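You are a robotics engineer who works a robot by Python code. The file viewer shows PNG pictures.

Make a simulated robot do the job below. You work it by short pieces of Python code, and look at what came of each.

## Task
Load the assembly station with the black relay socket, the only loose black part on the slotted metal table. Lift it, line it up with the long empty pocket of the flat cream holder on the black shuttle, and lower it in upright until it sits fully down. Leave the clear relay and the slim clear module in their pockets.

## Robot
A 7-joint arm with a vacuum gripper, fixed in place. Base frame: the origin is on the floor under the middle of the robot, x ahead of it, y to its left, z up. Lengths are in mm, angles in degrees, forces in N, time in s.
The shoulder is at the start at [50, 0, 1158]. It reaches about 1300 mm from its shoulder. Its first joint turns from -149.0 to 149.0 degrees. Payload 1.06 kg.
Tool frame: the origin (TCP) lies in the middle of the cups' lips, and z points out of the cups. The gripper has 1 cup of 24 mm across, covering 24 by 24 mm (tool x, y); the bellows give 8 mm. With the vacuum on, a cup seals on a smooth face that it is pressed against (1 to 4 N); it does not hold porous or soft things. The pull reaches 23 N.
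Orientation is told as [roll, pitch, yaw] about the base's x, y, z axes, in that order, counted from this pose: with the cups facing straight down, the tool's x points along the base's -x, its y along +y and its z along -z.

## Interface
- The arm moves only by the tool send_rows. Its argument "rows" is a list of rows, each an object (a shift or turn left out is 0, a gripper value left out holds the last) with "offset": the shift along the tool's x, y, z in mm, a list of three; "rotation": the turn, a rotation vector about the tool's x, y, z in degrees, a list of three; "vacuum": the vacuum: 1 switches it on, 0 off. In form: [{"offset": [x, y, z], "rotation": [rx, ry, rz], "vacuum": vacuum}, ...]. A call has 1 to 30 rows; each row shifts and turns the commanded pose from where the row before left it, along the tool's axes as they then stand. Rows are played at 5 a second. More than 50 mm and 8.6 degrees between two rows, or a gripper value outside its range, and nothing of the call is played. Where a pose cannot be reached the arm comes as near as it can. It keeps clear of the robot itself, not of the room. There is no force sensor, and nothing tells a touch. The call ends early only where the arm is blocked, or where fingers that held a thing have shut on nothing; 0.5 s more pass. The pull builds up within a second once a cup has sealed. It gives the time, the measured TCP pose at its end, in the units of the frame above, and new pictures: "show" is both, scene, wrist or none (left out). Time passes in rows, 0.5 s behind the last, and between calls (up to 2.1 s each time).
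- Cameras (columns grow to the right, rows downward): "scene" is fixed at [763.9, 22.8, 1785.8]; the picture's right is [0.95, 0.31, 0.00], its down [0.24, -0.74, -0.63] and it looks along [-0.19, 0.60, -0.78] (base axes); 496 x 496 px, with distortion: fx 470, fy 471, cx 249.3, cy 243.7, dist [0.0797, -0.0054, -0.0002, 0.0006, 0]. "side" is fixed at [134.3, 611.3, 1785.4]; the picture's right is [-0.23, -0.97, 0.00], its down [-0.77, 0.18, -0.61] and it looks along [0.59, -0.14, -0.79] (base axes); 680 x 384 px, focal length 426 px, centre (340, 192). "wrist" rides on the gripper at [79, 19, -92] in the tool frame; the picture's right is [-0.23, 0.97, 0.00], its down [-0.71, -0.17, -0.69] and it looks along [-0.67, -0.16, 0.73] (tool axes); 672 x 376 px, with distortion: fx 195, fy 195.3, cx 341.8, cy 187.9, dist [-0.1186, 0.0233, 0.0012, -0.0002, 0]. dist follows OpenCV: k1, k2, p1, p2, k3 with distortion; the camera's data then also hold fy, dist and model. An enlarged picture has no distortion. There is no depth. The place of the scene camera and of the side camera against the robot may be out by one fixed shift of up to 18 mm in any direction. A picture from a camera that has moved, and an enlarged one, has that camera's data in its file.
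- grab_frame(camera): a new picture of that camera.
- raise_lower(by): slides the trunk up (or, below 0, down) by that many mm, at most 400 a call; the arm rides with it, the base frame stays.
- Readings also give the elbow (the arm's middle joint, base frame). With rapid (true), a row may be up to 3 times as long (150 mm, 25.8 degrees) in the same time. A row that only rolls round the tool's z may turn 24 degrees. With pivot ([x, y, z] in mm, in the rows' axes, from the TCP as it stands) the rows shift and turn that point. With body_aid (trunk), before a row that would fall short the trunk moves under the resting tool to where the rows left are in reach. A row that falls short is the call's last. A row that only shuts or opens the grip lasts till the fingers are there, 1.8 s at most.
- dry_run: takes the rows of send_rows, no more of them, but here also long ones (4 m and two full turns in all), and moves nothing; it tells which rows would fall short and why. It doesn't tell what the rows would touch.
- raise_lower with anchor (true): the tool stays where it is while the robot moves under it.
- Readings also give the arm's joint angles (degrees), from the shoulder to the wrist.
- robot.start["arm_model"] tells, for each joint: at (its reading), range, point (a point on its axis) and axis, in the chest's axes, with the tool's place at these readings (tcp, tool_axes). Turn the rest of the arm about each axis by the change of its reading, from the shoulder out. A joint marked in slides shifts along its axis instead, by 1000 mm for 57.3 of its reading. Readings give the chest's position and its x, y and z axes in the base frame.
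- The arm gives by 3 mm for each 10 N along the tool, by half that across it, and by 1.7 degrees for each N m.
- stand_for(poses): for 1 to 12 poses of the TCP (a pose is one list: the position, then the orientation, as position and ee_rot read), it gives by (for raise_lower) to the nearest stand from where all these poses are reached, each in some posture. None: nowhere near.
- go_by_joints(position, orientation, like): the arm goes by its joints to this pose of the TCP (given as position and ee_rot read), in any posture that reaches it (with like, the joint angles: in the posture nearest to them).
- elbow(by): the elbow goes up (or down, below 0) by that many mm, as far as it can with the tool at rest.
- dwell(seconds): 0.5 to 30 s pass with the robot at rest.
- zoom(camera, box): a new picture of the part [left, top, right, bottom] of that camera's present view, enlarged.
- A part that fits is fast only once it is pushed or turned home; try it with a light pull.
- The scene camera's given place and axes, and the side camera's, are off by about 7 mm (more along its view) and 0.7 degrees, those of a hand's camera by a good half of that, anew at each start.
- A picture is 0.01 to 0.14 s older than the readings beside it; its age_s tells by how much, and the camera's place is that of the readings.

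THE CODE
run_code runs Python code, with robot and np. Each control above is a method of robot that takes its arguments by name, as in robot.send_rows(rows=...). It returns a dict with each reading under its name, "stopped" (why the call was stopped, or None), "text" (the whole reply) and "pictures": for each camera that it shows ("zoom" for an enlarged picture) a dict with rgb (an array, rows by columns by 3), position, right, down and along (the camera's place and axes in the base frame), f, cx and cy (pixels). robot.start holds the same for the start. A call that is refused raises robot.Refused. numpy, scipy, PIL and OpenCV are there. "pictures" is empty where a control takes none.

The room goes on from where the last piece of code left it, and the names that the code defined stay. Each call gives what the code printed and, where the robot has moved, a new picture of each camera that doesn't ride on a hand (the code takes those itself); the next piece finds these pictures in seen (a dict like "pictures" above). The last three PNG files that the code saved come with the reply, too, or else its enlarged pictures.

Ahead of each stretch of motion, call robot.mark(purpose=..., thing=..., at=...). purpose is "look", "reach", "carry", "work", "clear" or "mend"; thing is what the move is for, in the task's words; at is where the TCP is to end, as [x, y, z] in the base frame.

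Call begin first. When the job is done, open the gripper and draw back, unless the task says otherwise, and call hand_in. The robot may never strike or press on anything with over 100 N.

Request:
begin()

```text
The code runs in /workdir/runs/start0.
clock: 0.0
position: [705.1, 219.0, 1280.2]
ee_rot: [0.0, 0.1, 0.0]
joint angles: [-18.5, 114.5, 8.0, 8.0, 0.0, -114.5, 18.5]
elbow: [620.2, 188.3, 1433.3]
trunk travel left (down, up): [-653.0, 57.0]
chest position: [0.2, 0.2, 1157.5]
chest axes: [[1.0, 0.0004, 0.0], [-0.0004, 1.0, -0.0001], [0.0, 0.0001, 1.0]]
at 0 s; pictures: scene, side
```

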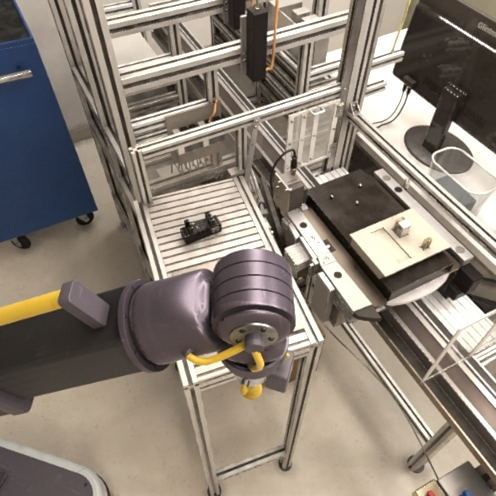

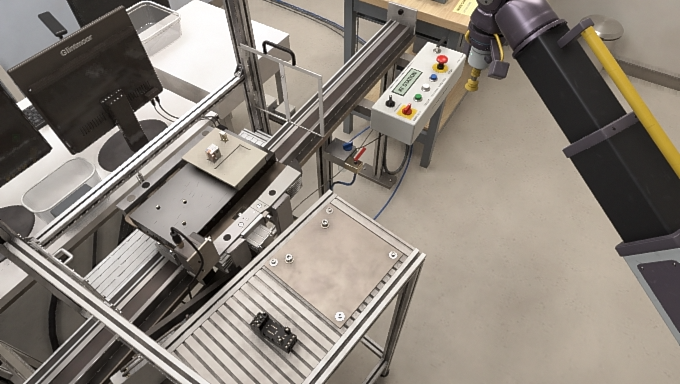

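```python
from PIL import Image
import cv2
print(robot.start.keys())
print(robot.start['arm_model'])
def save(p,name): Image.fromarray(p['rgb']).save(name)
z1=robot.zoom(camera='scene',box=[160,190,240,270])['pictures']['zoom']
z2=robot.zoom(camera='side',box=[235,295,315,370])['pictures']['zoom']
w0=robot.grab_frame(camera='wrist')['pictures']['wrist']
save(z1,'a.png');save(z2,'b.png');save(w0,'c.png')
for z in (z1,z2,w0): print({k:v for k,v in z.items() if k!='rgb'},z['rgb'].shape)
```

```text
dict_keys(['stopped', 'text', 'clock', 'position', 'ee_rot', 'joint angles', 'elbow', 'trunk travel left (down, up)', 'chest position', 'chest axes', 'pictures', 'arm_model'])
{'at': [-18.51, 114.46, 7.97, 7.98, 0.0, -114.46, 18.49], 'range': [[-147.0, 147.0], [38.0, 138.0], [0.0, 18.0], [0.0, 18.0], [-164.0, 164.0], [-115.0, 115.0], [-172.0, 172.0]], 'point': [[50.0, -0.1, -129.9], [50.0, -0.1, 0.1], [480.8, 144.2, 206.8], [618.2, 190.2, 272.7], [618.2, 190.2, 272.7], [704.6, 219.1, 314.1], [704.6, 219.1, 249.1]], 'axis': [[0.0, 0.0001, -1.0], [0.3175, -0.9482, -0.0001], [0.8632, 0.289, 0.4141], [0.8632, 0.289, 0.4141], [0.8632, 0.289, 0.4141], [0.3175, -0.9483, 0.0], [0.0001, 0.0001, -1.0]], 'slides': [False, False, True, True, False, False, False], 'tcp': [704.6, 219.1, 121.1], 'tool_axes': [[-1.0, -0.0004, -0.0001], [-0.0004, 1.0, 0.0001], [0.0001, 0.0001, -1.0]]}
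{'position': array([ 763.9,   22.8, 1785.8]), 'right': array([0.9509, 0.3094, 0.    ]), 'down': array([ 0.2408, -0.7401, -0.6279]), 'along': array([-0.1943,  0.5971, -0.7783]), 'f': 2922.3, 'cx': 553.8, 'cy': 332.6, 'age_s': 0.067} (496, 496, 3)
{'position': array([ 134.3,  611.3, 1785.4]), 'right': array([-0.225 , -0.9744,  0.    ]), 'down': array([-0.7743,  0.1788, -0.607 ]), 'along': array([ 0.5914, -0.1366, -0.7947]), 'f': 2181.9, 'cx': 672.8, 'cy': -527.4, 'age_s': 0.096} (384, 680, 3)
{'position': array([ 625.6,  239.4, 1370.6]), 'right': array([ 0.2344,  0.9721, -0.0012]), 'down': array([ 0.7083, -0.1699,  0.6851]), 'along': array([ 0.6658, -0.1615, -0.7284]), 'f': 195.0, 'cx': 341.8, 'cy': 187.9, 'fy': 195.3, 'dist': array([-0.1186,  0.0233,  0.0012, -0.0002,  0.    ]), 'model': 'radial', 'age_s': 0.023} (376, 672, 3)
at 0 s; pictures: a.png, b.png, c.png
```

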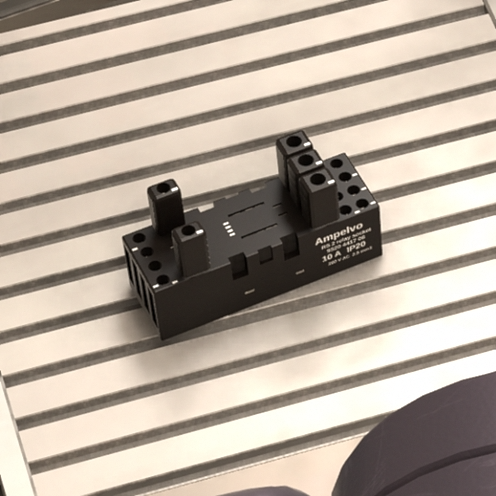

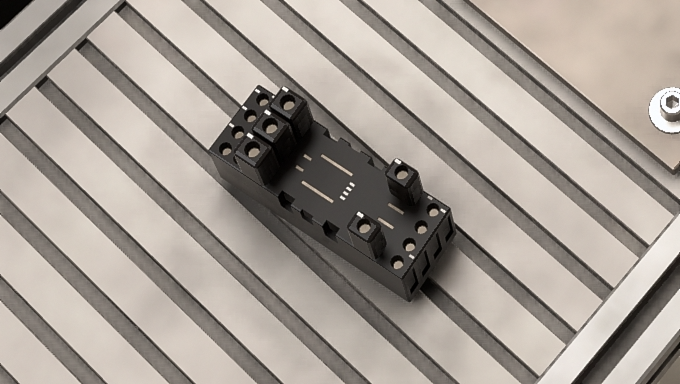

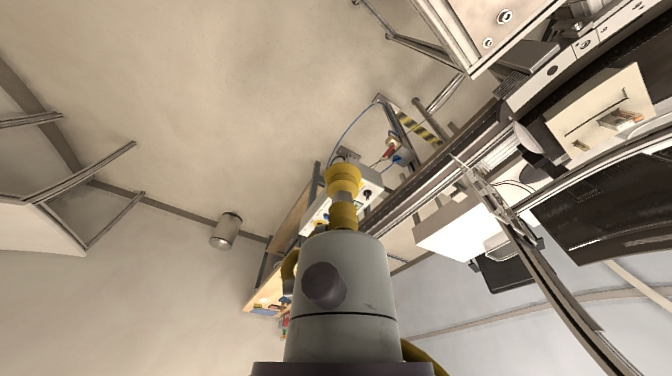

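```python
h1=robot.zoom(camera='scene',box=[345,190,455,300])['pictures']['zoom']
h2=robot.zoom(camera='side',box=[170,120,285,190])['pictures']['zoom']
h3=robot.zoom(camera='wrist',box=[530,55,672,175])['pictures']['zoom']
def big(p,name,s=2): Image.fromarray(p['rgb']).resize((p['rgb'].shape[1]*s,p['rgb'].shape[0]*s),Image.LANCZOS).save(name)
big(h1,'a.png');big(h2,'b.png');big(h3,'c.png')
for z in (h1,h2,h3): print({k:v for k,v in z.items() if k!='rgb'},z['rgb'].shape)
```

```text
{'position': array([ 763.9,   22.8, 1785.8]), 'right': array([0.9509, 0.3094, 0.    ]), 'down': array([ 0.2408, -0.7401, -0.6279]), 'along': array([-0.1943,  0.5971, -0.7783]), 'f': 2132.7, 'cx': -427.8, 'cy': 241.9, 'age_s': 0.067} (496, 496, 3)
{'position': array([ 134.3,  611.3, 1785.4]), 'right': array([-0.225 , -0.9744,  0.    ]), 'down': array([-0.7743,  0.1788, -0.607 ]), 'along': array([ 0.5914, -0.1366, -0.7947]), 'f': 2337.8, 'cx': 957.1, 'cy': 395.0, 'age_s': 0.096} (384, 680, 3)
{'position': array([ 625.6,  239.4, 1370.6]), 'right': array([ 0.2344,  0.9721, -0.0012]), 'down': array([ 0.7083, -0.1699,  0.6851]), 'along': array([ 0.6658, -0.1615, -0.7284]), 'f': 519.8, 'cx': -445.5, 'cy': 416.9, 'age_s': 0.023} (378, 672, 3)
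at 0 s; pictures: a.png, b.png, c.png
```

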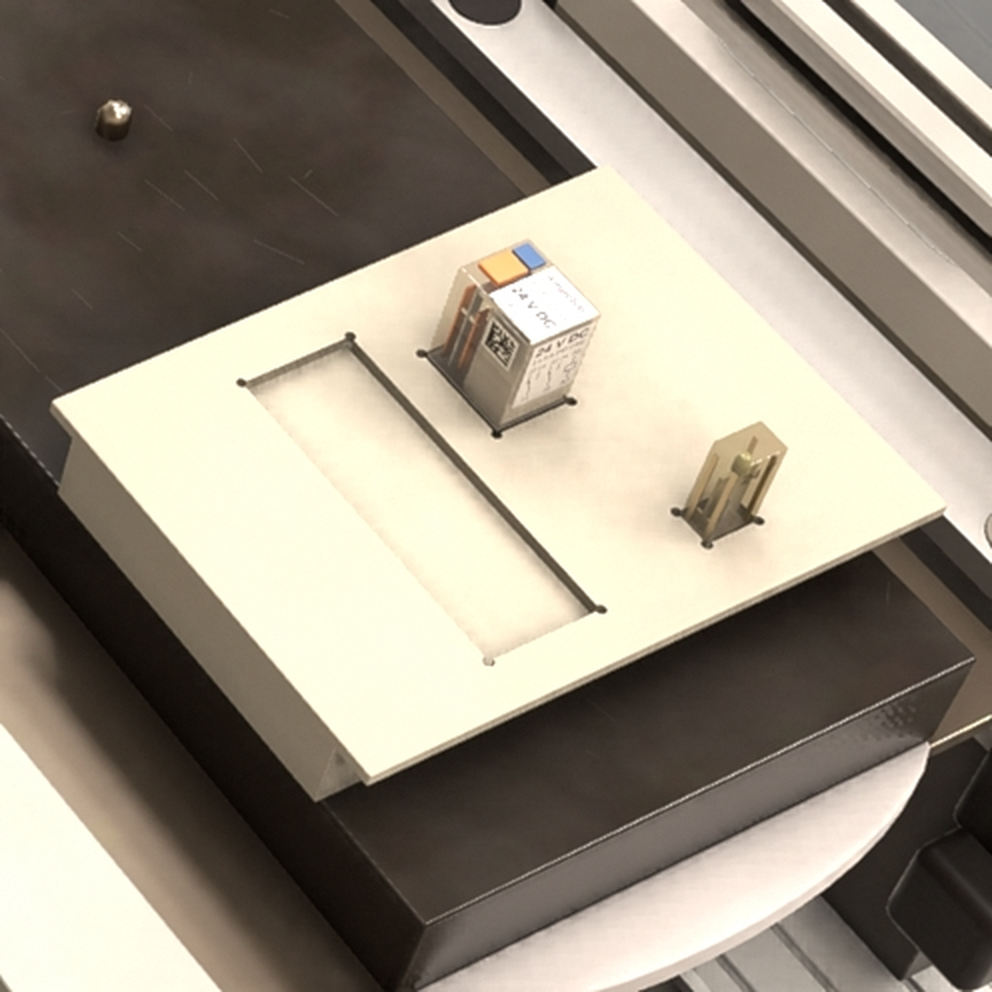

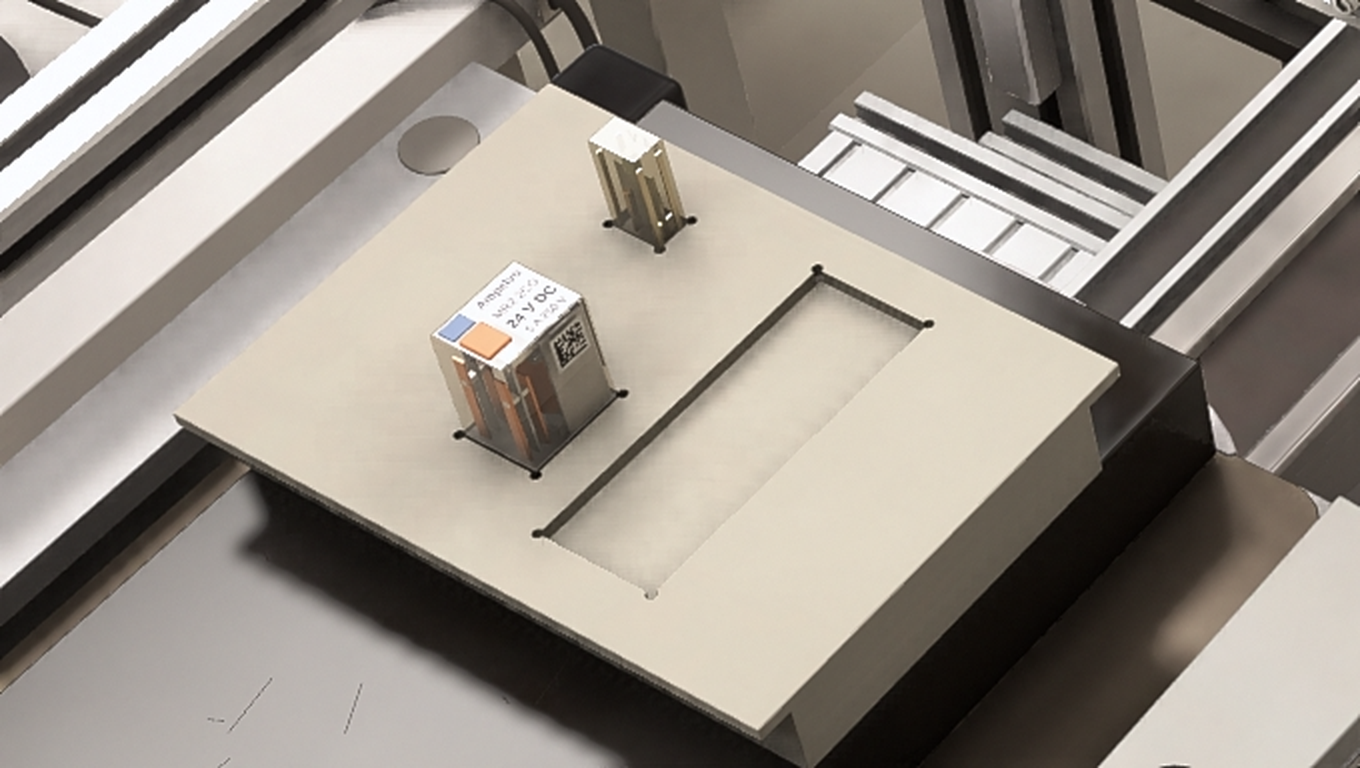

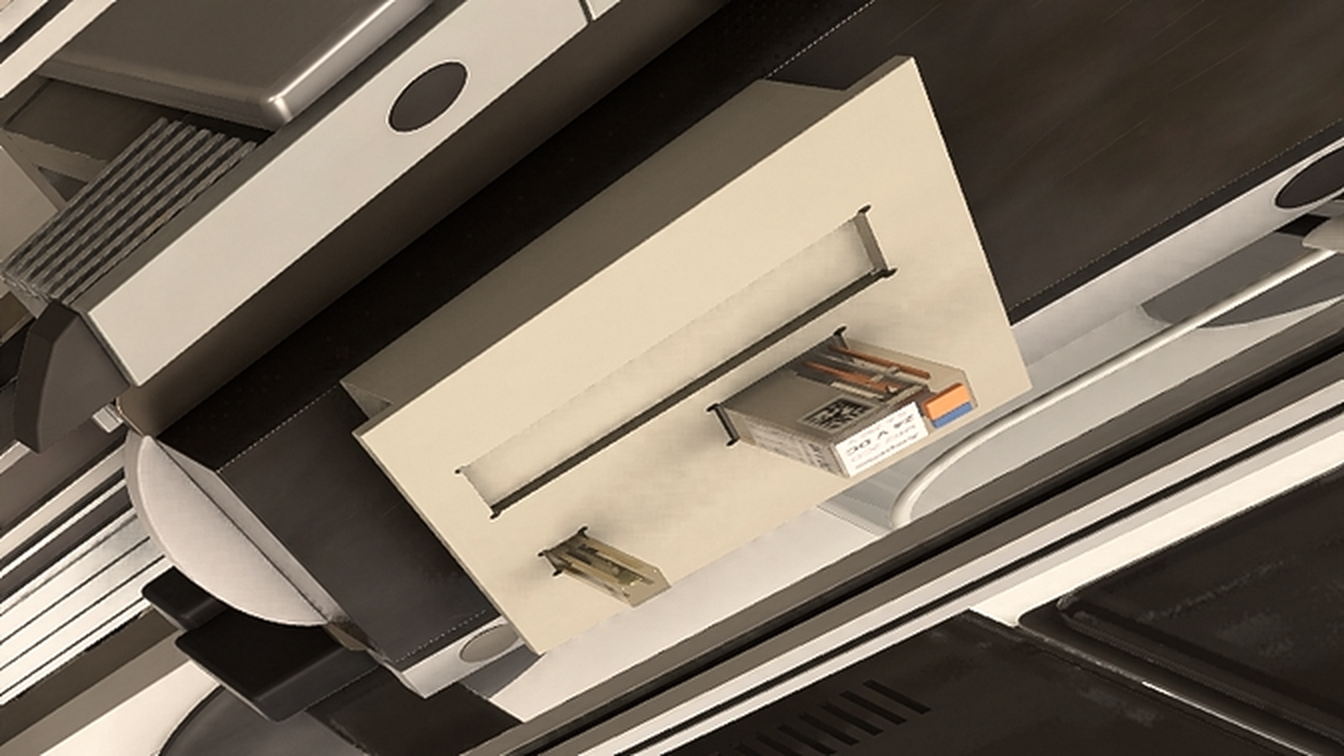

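```python
np.set_printoptions(precision=2,suppress=True)
def ray(p,uv):
    x=(uv[0]-p['cx'])/p['f']; y=(uv[1]-p['cy'])/p.get('fy',p['f'])
    if 'dist' in p:
        K=np.array([[p['f'],0,p['cx']],[0,p['fy'],p['cy']],[0,0,1]])
        x,y=cv2.undistortPointsIter(np.array([[uv]],float),K,np.array(p['dist']),None,None,(3,100,1e-9))[0,0]
    d=p['along']+x*p['right']+y*p['down']; return np.array(p['position']),d/np.linalg.norm(d)
def tri(obs):
    A=np.zeros((3,3));b=np.zeros(3);R=[ray(p,uv) for p,uv in obs]
    for o,d in R:
        M=np.eye(3)-np.outer(d,d);A+=M;b+=M@o
    X=np.linalg.solve(A,b)
    return X,[round(float(np.linalg.norm(np.cross(X-o,d))),1) for o,d in R]
def proj(p,X):
    v=np.array(X)-p['position']; return np.array([p['cx']+p['f']*(v@p['right'])/(v@p['along']),p['cy']+p['f']*(v@p['down'])/(v@p['along'])])
H={'A':[(242,383),(651,595),(866,209)],'B':[(350,338),(538,534),(890,273)],'C':[(601,609),(818,269),(494,515)],'D':[(489,661),(928,324),(460,470)],
'P1':[(51,402),(762,730),(913,57)],'P2':[(607,166),(175,414),(1031,386)],'P3':[(946,509),(553,85),(540,655)],'P4':[(369,778),(1118,364),(354,432)]}
for k,v in H.items():
    o=[(p,(np.array(u)+.5)/2-.5) for p,u in zip((h1,h2,h3),v)]
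    print(k,tri(o),tri(o[:2]))
S={'t1':[(164,187),(365,228)],'t2':[(189,230),(402,175)],'t3':[(293,141),(253,152)],'t4':[(305,160),(271,128)],'t5':[(318,179),(288,104)]}
for k,v in S.items(): print(k,tri(list(zip((z1,z2),v))))
z1b=robot.zoom(camera='scene',box=[175,203,225,253])['pictures']['zoom']
z2b=robot.zoom(camera='side',box=[245,307,302,357])['pictures']['zoom']
g1=robot.zoom(camera='side',box=[440,10,540,105])['pictures']['zoom']
big(z1b,'a.png');big(z2b,'b.png');big(g1,'c.png')
```

```text
A (array([ 815.14,  726.24, 1018.3 ]), [7.5, 4.1, 5.9]) (array([ 811.67,  726.74, 1018.1 ]), [5.1, 5.1])
B (array([ 837.75,  748.54, 1018.36]), [7.8, 4.3, 6.3]) (array([ 834.09,  749.15, 1018.06]), [5.3, 5.3])
C (array([ 902.94,  682.87, 1018.82]), [7.2, 4.4, 6.4]) (array([ 899.3 ,  684.08, 1018.59]), [4.9, 4.9])
D (array([ 880.6 ,  660.46, 1018.69]), [7.2, 4.4, 6.3]) (array([ 877.04,  661.61, 1018.38]), [4.9, 4.9])
P1 (array([ 773.24,  706.38, 1018.21]), [7.4, 3.8, 5.9]) (array([ 769.76,  706.67, 1018.16]), [5.0, 5.0])
P2 (array([ 890.31,  824.2 , 1018.64]), [7.9, 4.5, 6.6]) (array([ 886.36,  824.85, 1018.61]), [5.3, 5.3])
P3 (array([ 975.64,  737.38, 1019.45]), [7.6, 4.8, 7.0]) (array([ 972.2 ,  738.98, 1018.25]), [5.2, 5.2])
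P4 (array([ 859.45,  620.69, 1016.84]), [6.9, 4.7, 5.3]) (array([ 856.07,  621.73, 1017.7 ]), [5.1, 5.1])
t1 (array([411.73, 657.68, 990.84]), [4.5, 4.5])
t2 (array([428.13, 641.72, 990.27]), [4.5, 4.5])
t3 (array([448.37, 693.78, 991.13]), [4.8, 4.8])
t4 (array([455.98, 686.28, 991.11]), [4.8, 4.8])
t5 (array([463.81, 679.04, 991.  ]), [4.8, 4.8])
at 0 s; pictures: a.png, b.png, c.png
```

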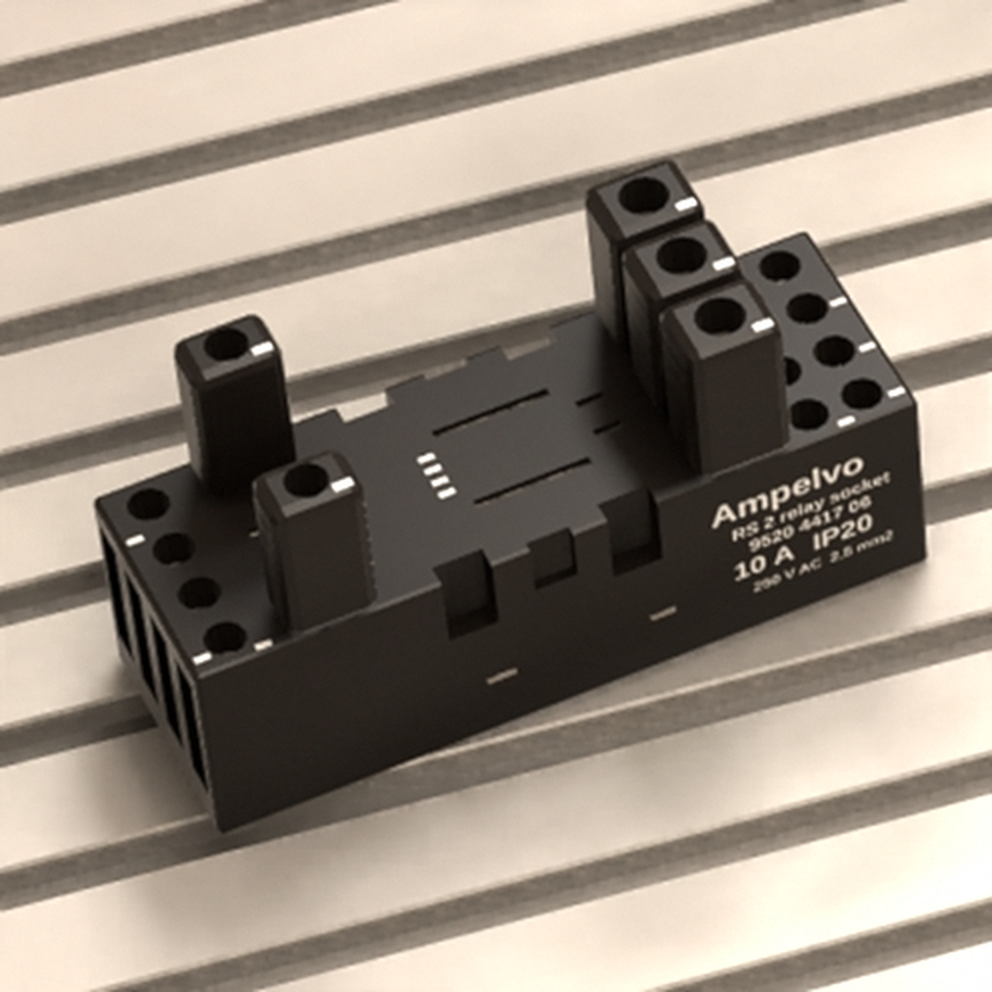

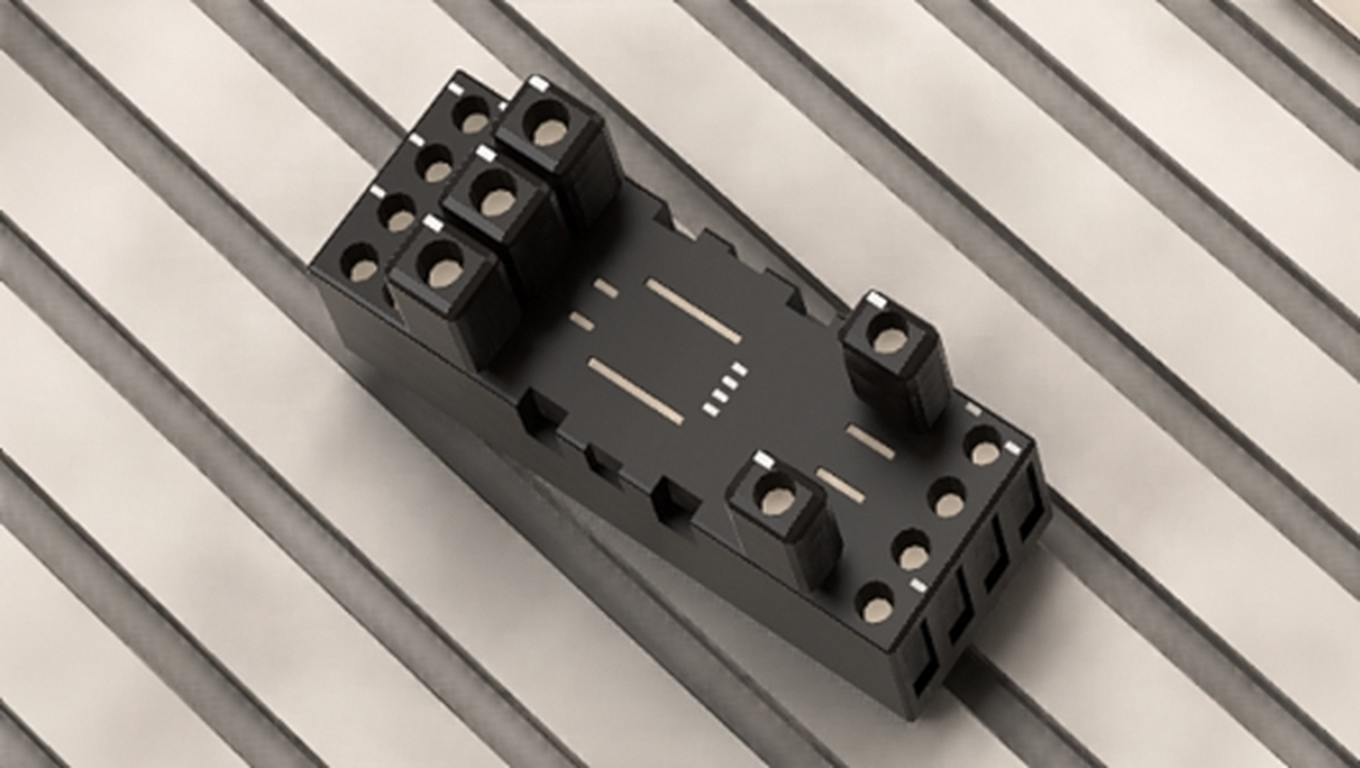

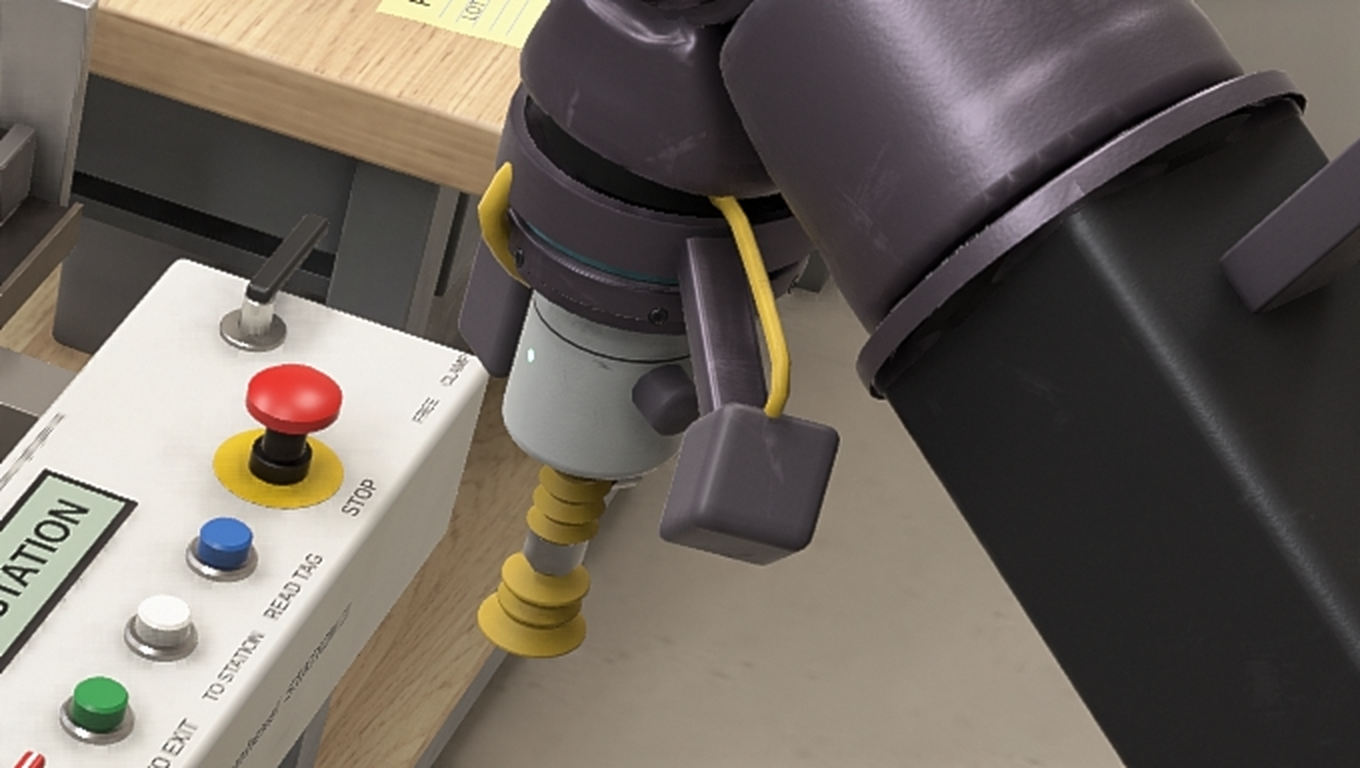

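```python
g2=robot.zoom(camera='scene',box=[222,355,282,415])['pictures']['zoom']
g1b=robot.zoom(camera='side',box=[452,60,492,100])['pictures']['zoom']
g3=robot.zoom(camera='wrist',box=[300,145,390,240])['pictures']['zoom']
big(g2,'a.png');big(g1b,'b.png');big(g3,'c.png')
T0=np.array(robot.start['position'])
for p in (g2,g1b,g3): print((proj(p,T0)+.5)*2-.5,p['f'])
print(robot.start['position'],robot.start['ee_rot'])
```

```text
[523.67 536.18] 3899.1
[766.28 414.03] 4091.1
[632.65 314.03] 765.8
[705.1, 219.0, 1280.2] [0.0, 0.1, 0.0]
at 0 s; pictures: a.png, b.png, c.png
```

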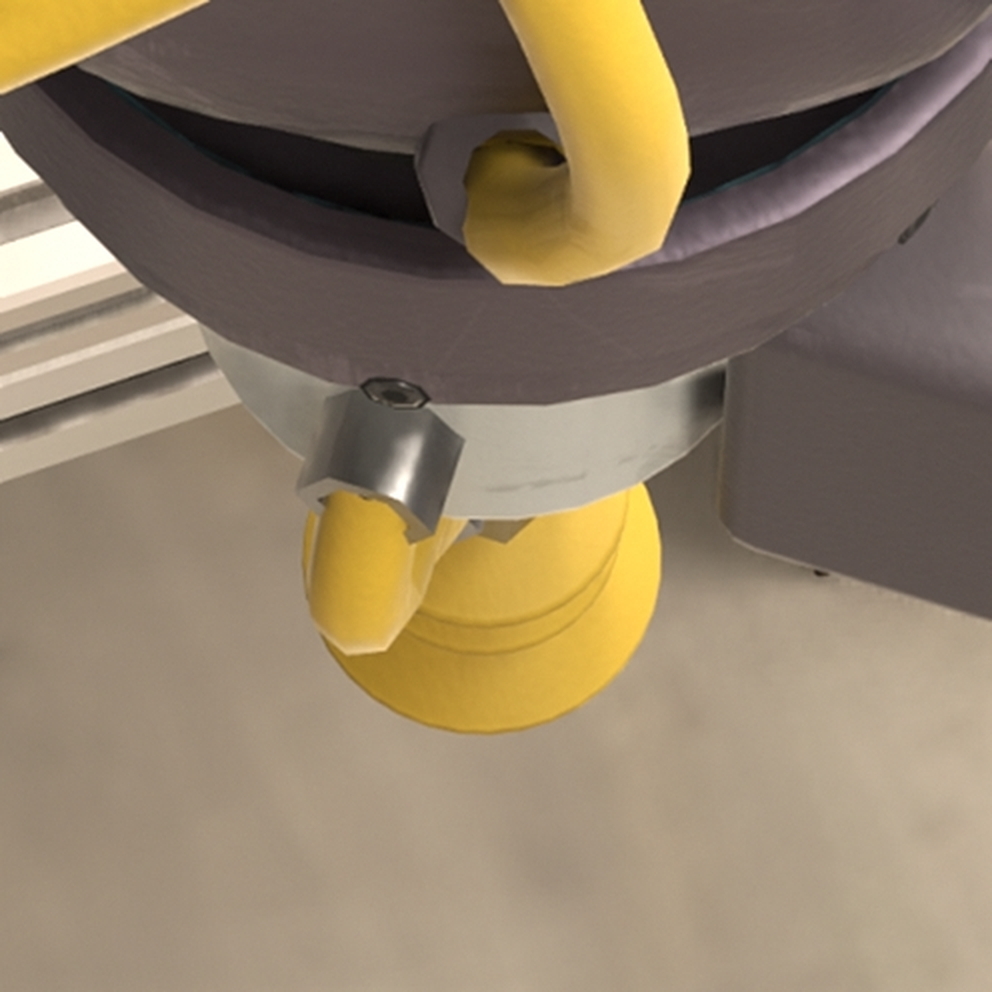

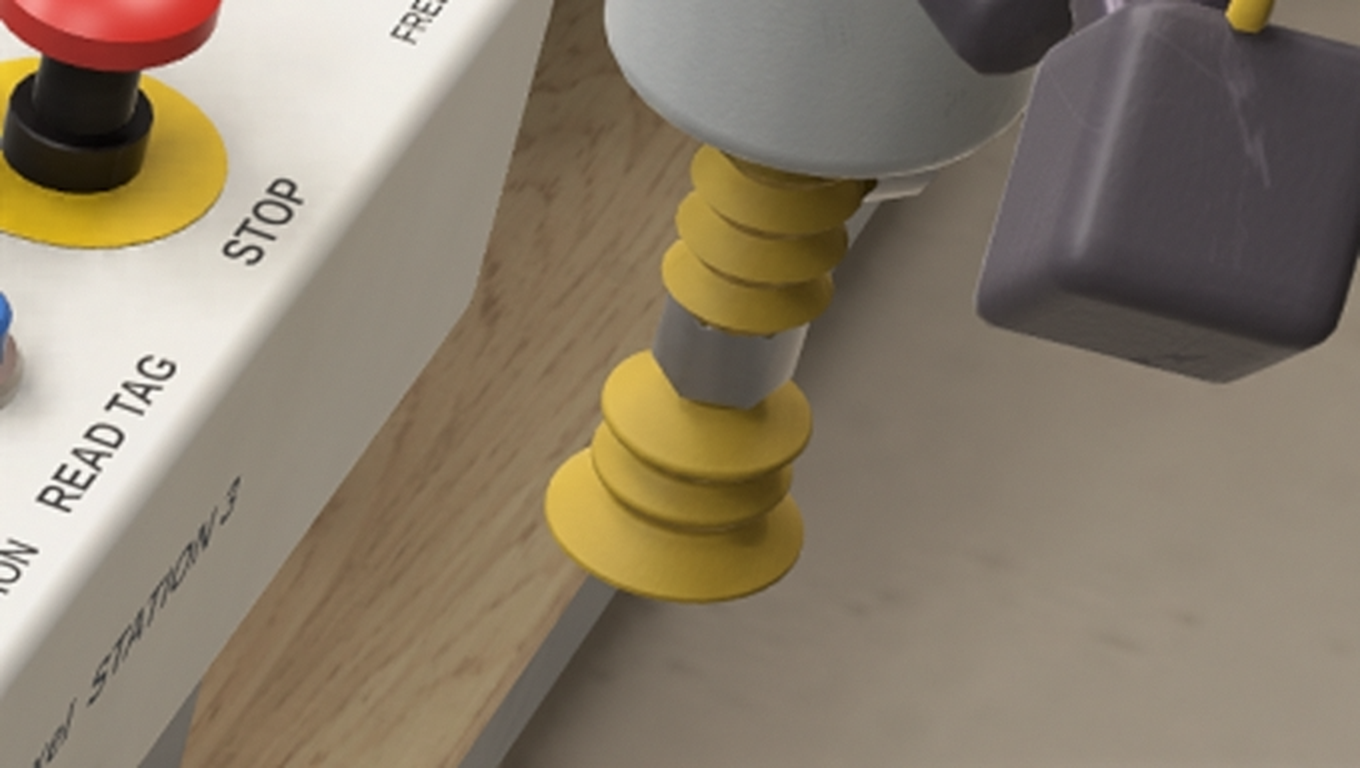

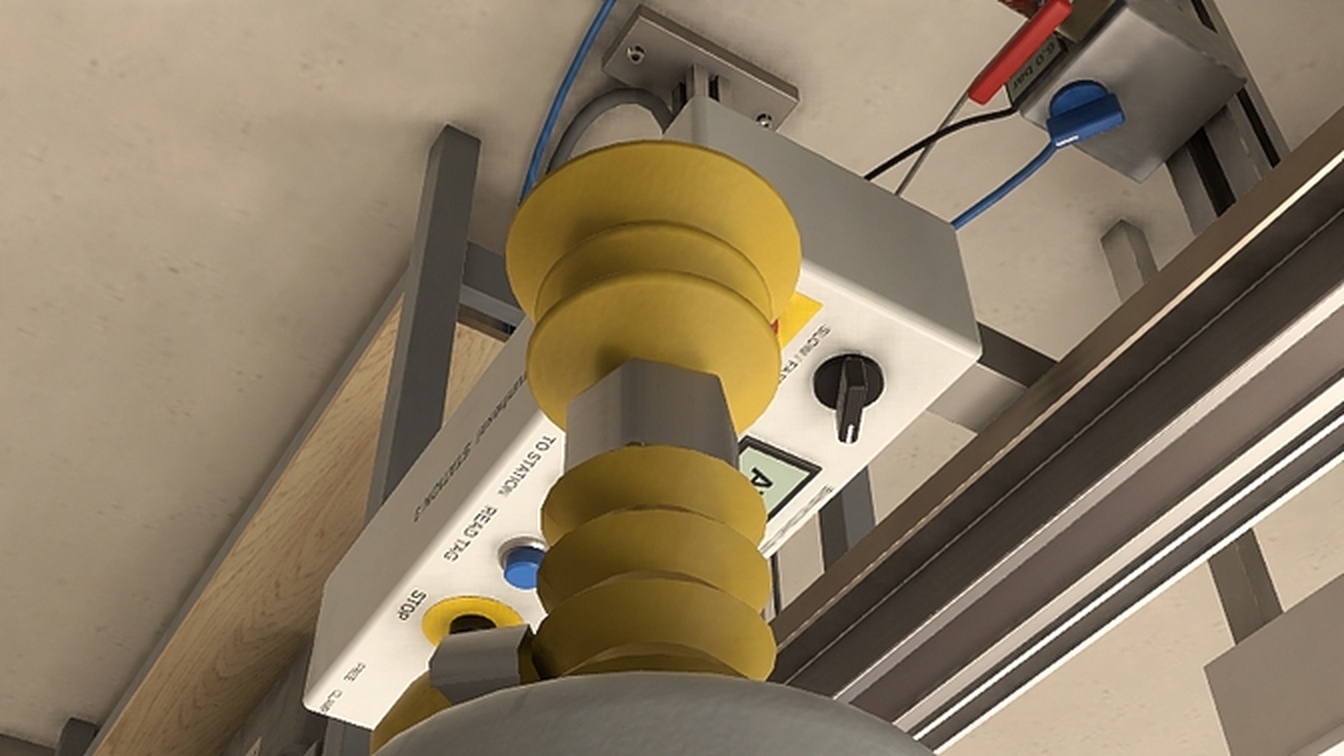

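```python
o1=robot.zoom(camera='scene',box=[100,0,400,300])['pictures']['zoom']
o2=robot.zoom(camera='side',box=[0,0,440,384])['pictures']['zoom']
o3=robot.zoom(camera='scene',box=[256,170,496,410])['pictures']['zoom']
big(o1,'a.png');big(o2,'b.png');big(o3,'c.png')
```

```text
at 0 s; pictures: a.png, b.png, c.png
```

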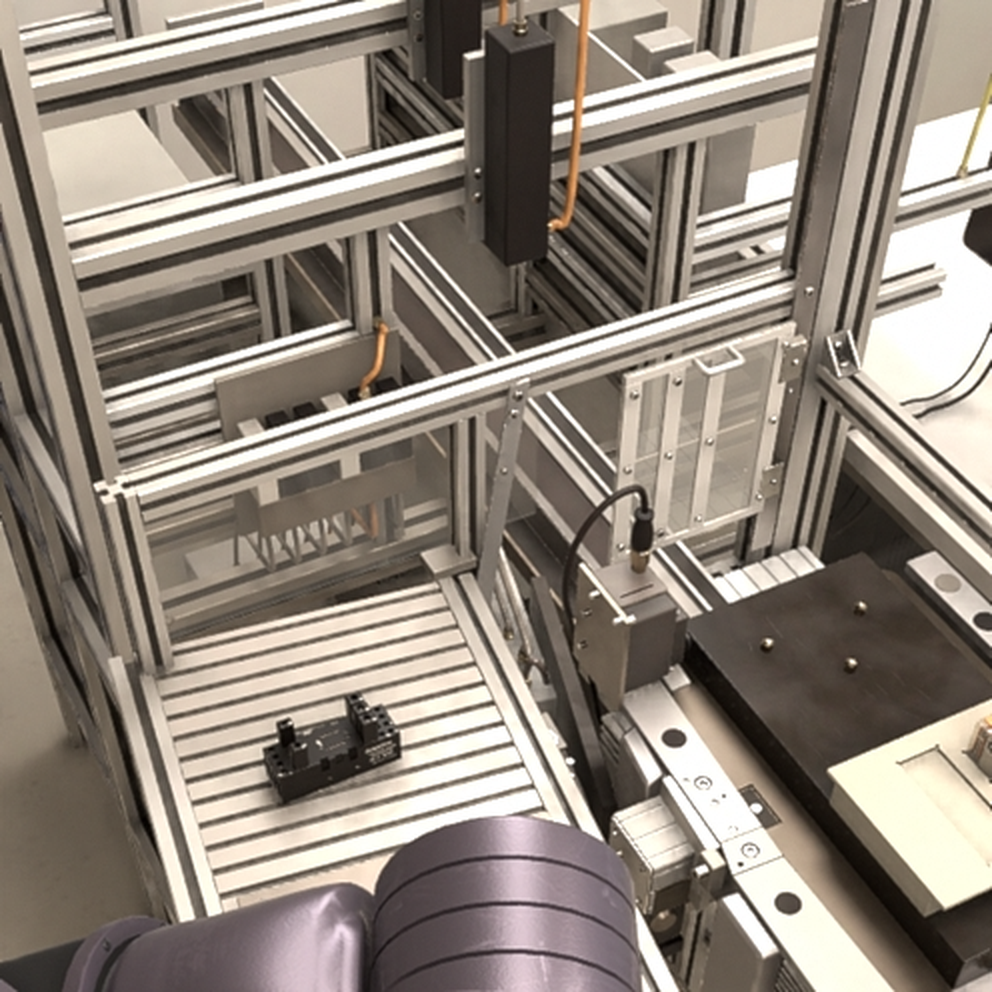

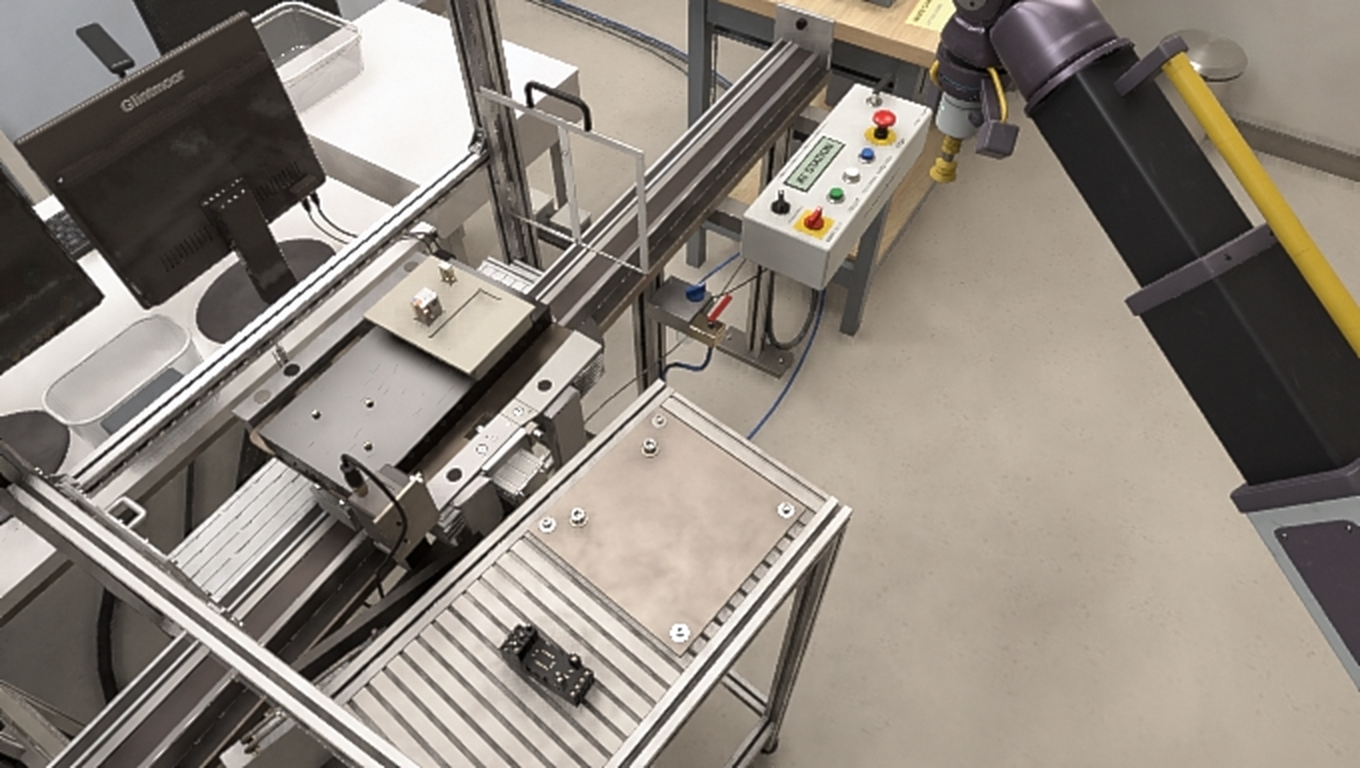

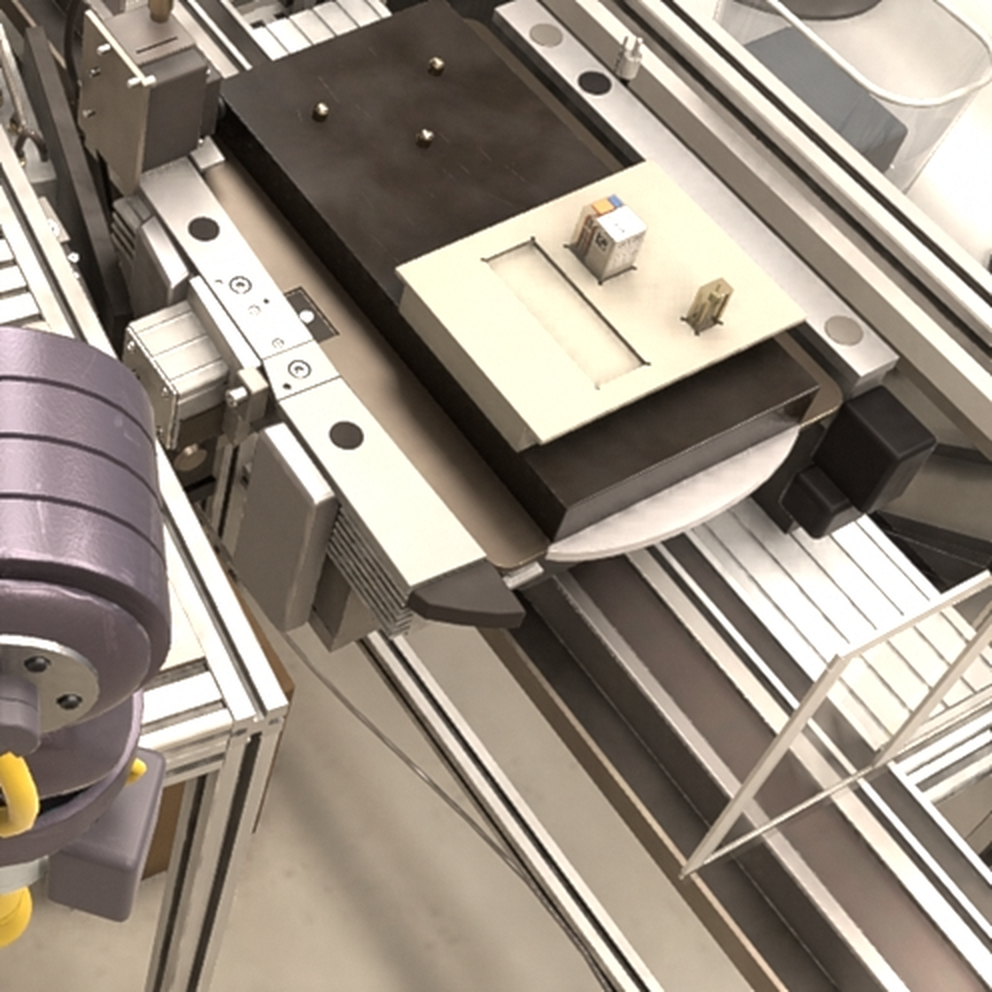

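```python
from scipy.spatial.transform import Rotation as Rot
from scipy.optimize import least_squares
from scipy.ndimage import map_coordinates, gaussian_filter
def u(p): return (np.array(p,float)+.5)/2-.5
print('guard top',tri([(o3,u((838,657))),(o2,u((641,152)))]))
print('guard bot',tri([(o3,u((683,876))),(o2,u((647,272)))]))
print('sensor cable top',tri([(o1,u((636,488))),(o2,u((347,459)))]))
print('door handle',tri([(o1,u((725,365))),(o2,u((128,508)))]))
print('bracket',tri([(o1,u((845,352))),(o2,u((62,482)))]))
print('table corner',tri([(o3,u((283,712))),(o2,u((660,381)))]))
# cup rim points by colour segmentation
def rim_pts(p,seed,ang0,ang1,rmax):
    im=p['rgb'].astype(float); s=(im[...,0]+im[...,1]-2*im[...,2])/(im.sum(2)+30)
    s=gaussian_filter(s,0.7); out=[]
    for a in np.radians(np.linspace(ang0,ang1,30)):
        r=np.arange(rmax*.4,rmax,.25); xs=seed[0]+r*np.cos(a); ys=seed[1]+r*np.sin(a)
        v=map_coordinates(s,[ys,xs],order=1); g=-np.gradient(gaussian_filter(v,2)); i=np.argmax(g); out.append((xs[i],ys[i]))
    return np.array(out)
r_sc=rim_pts(g2,u((482,570)),-25,140,110); r_sd=rim_pts(g1b,u((674,520)),-10,205,80); r_w=rim_pts(g3,u((654,257)),165,365,90)
ims=[]
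for p,r in ((g2,r_sc),(g1b,r_sd),(g3,r_w)):
    im=cv2.resize(p['rgb'],None,fx=2,fy=2,interpolation=cv2.INTER_CUBIC)
    for q in r: cv2.circle(im,tuple(np.round((q+.5)*2-.5).astype(int).tolist()),2,(255,0,0),-1)
    c=(r.mean(0)*2).astype(int); ims.append(im[max(0,c[1]-200):max(0,c[1]-200)+400,c[0]-250:c[0]+250])
Image.fromarray(np.hstack(ims)).save('a.png')
```

```text
guard top (array([ 960.86,  464.45, 1139.69]), [6.1, 6.1])
guard bot (array([959.72, 463.27, 938.92]), [6.3, 6.3])
sensor cable top (array([ 607.32,  810.93, 1124.06]), [4.4, 4.4])
door handle (array([ 625.21, 1019.47, 1083.08]), [6.6, 6.6])
bracket (array([ 702.64, 1115.16, 1044.02]), [3.1, 3.1])
table corner (array([770.1 , 486.21, 939.38]), [5.5, 5.5])
at 0 s; pictures: a.png
```

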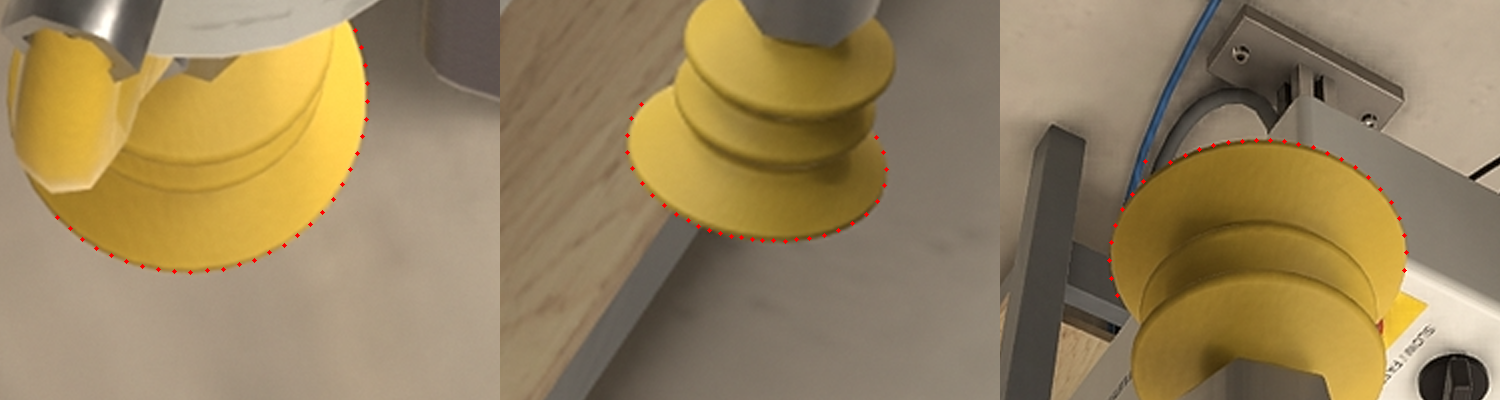

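```python
e1=robot.zoom(camera='wrist',box=[455,0,635,100])['pictures']['zoom']
e2=robot.zoom(camera='side',box=[205,170,355,255])['pictures']['zoom']
e3=robot.zoom(camera='scene',box=[280,175,390,285])['pictures']['zoom']
big(e1,'a.png');big(e2,'b.png');big(e3,'c.png')
```

```text
at 0 s; pictures: a.png, b.png, c.png
```

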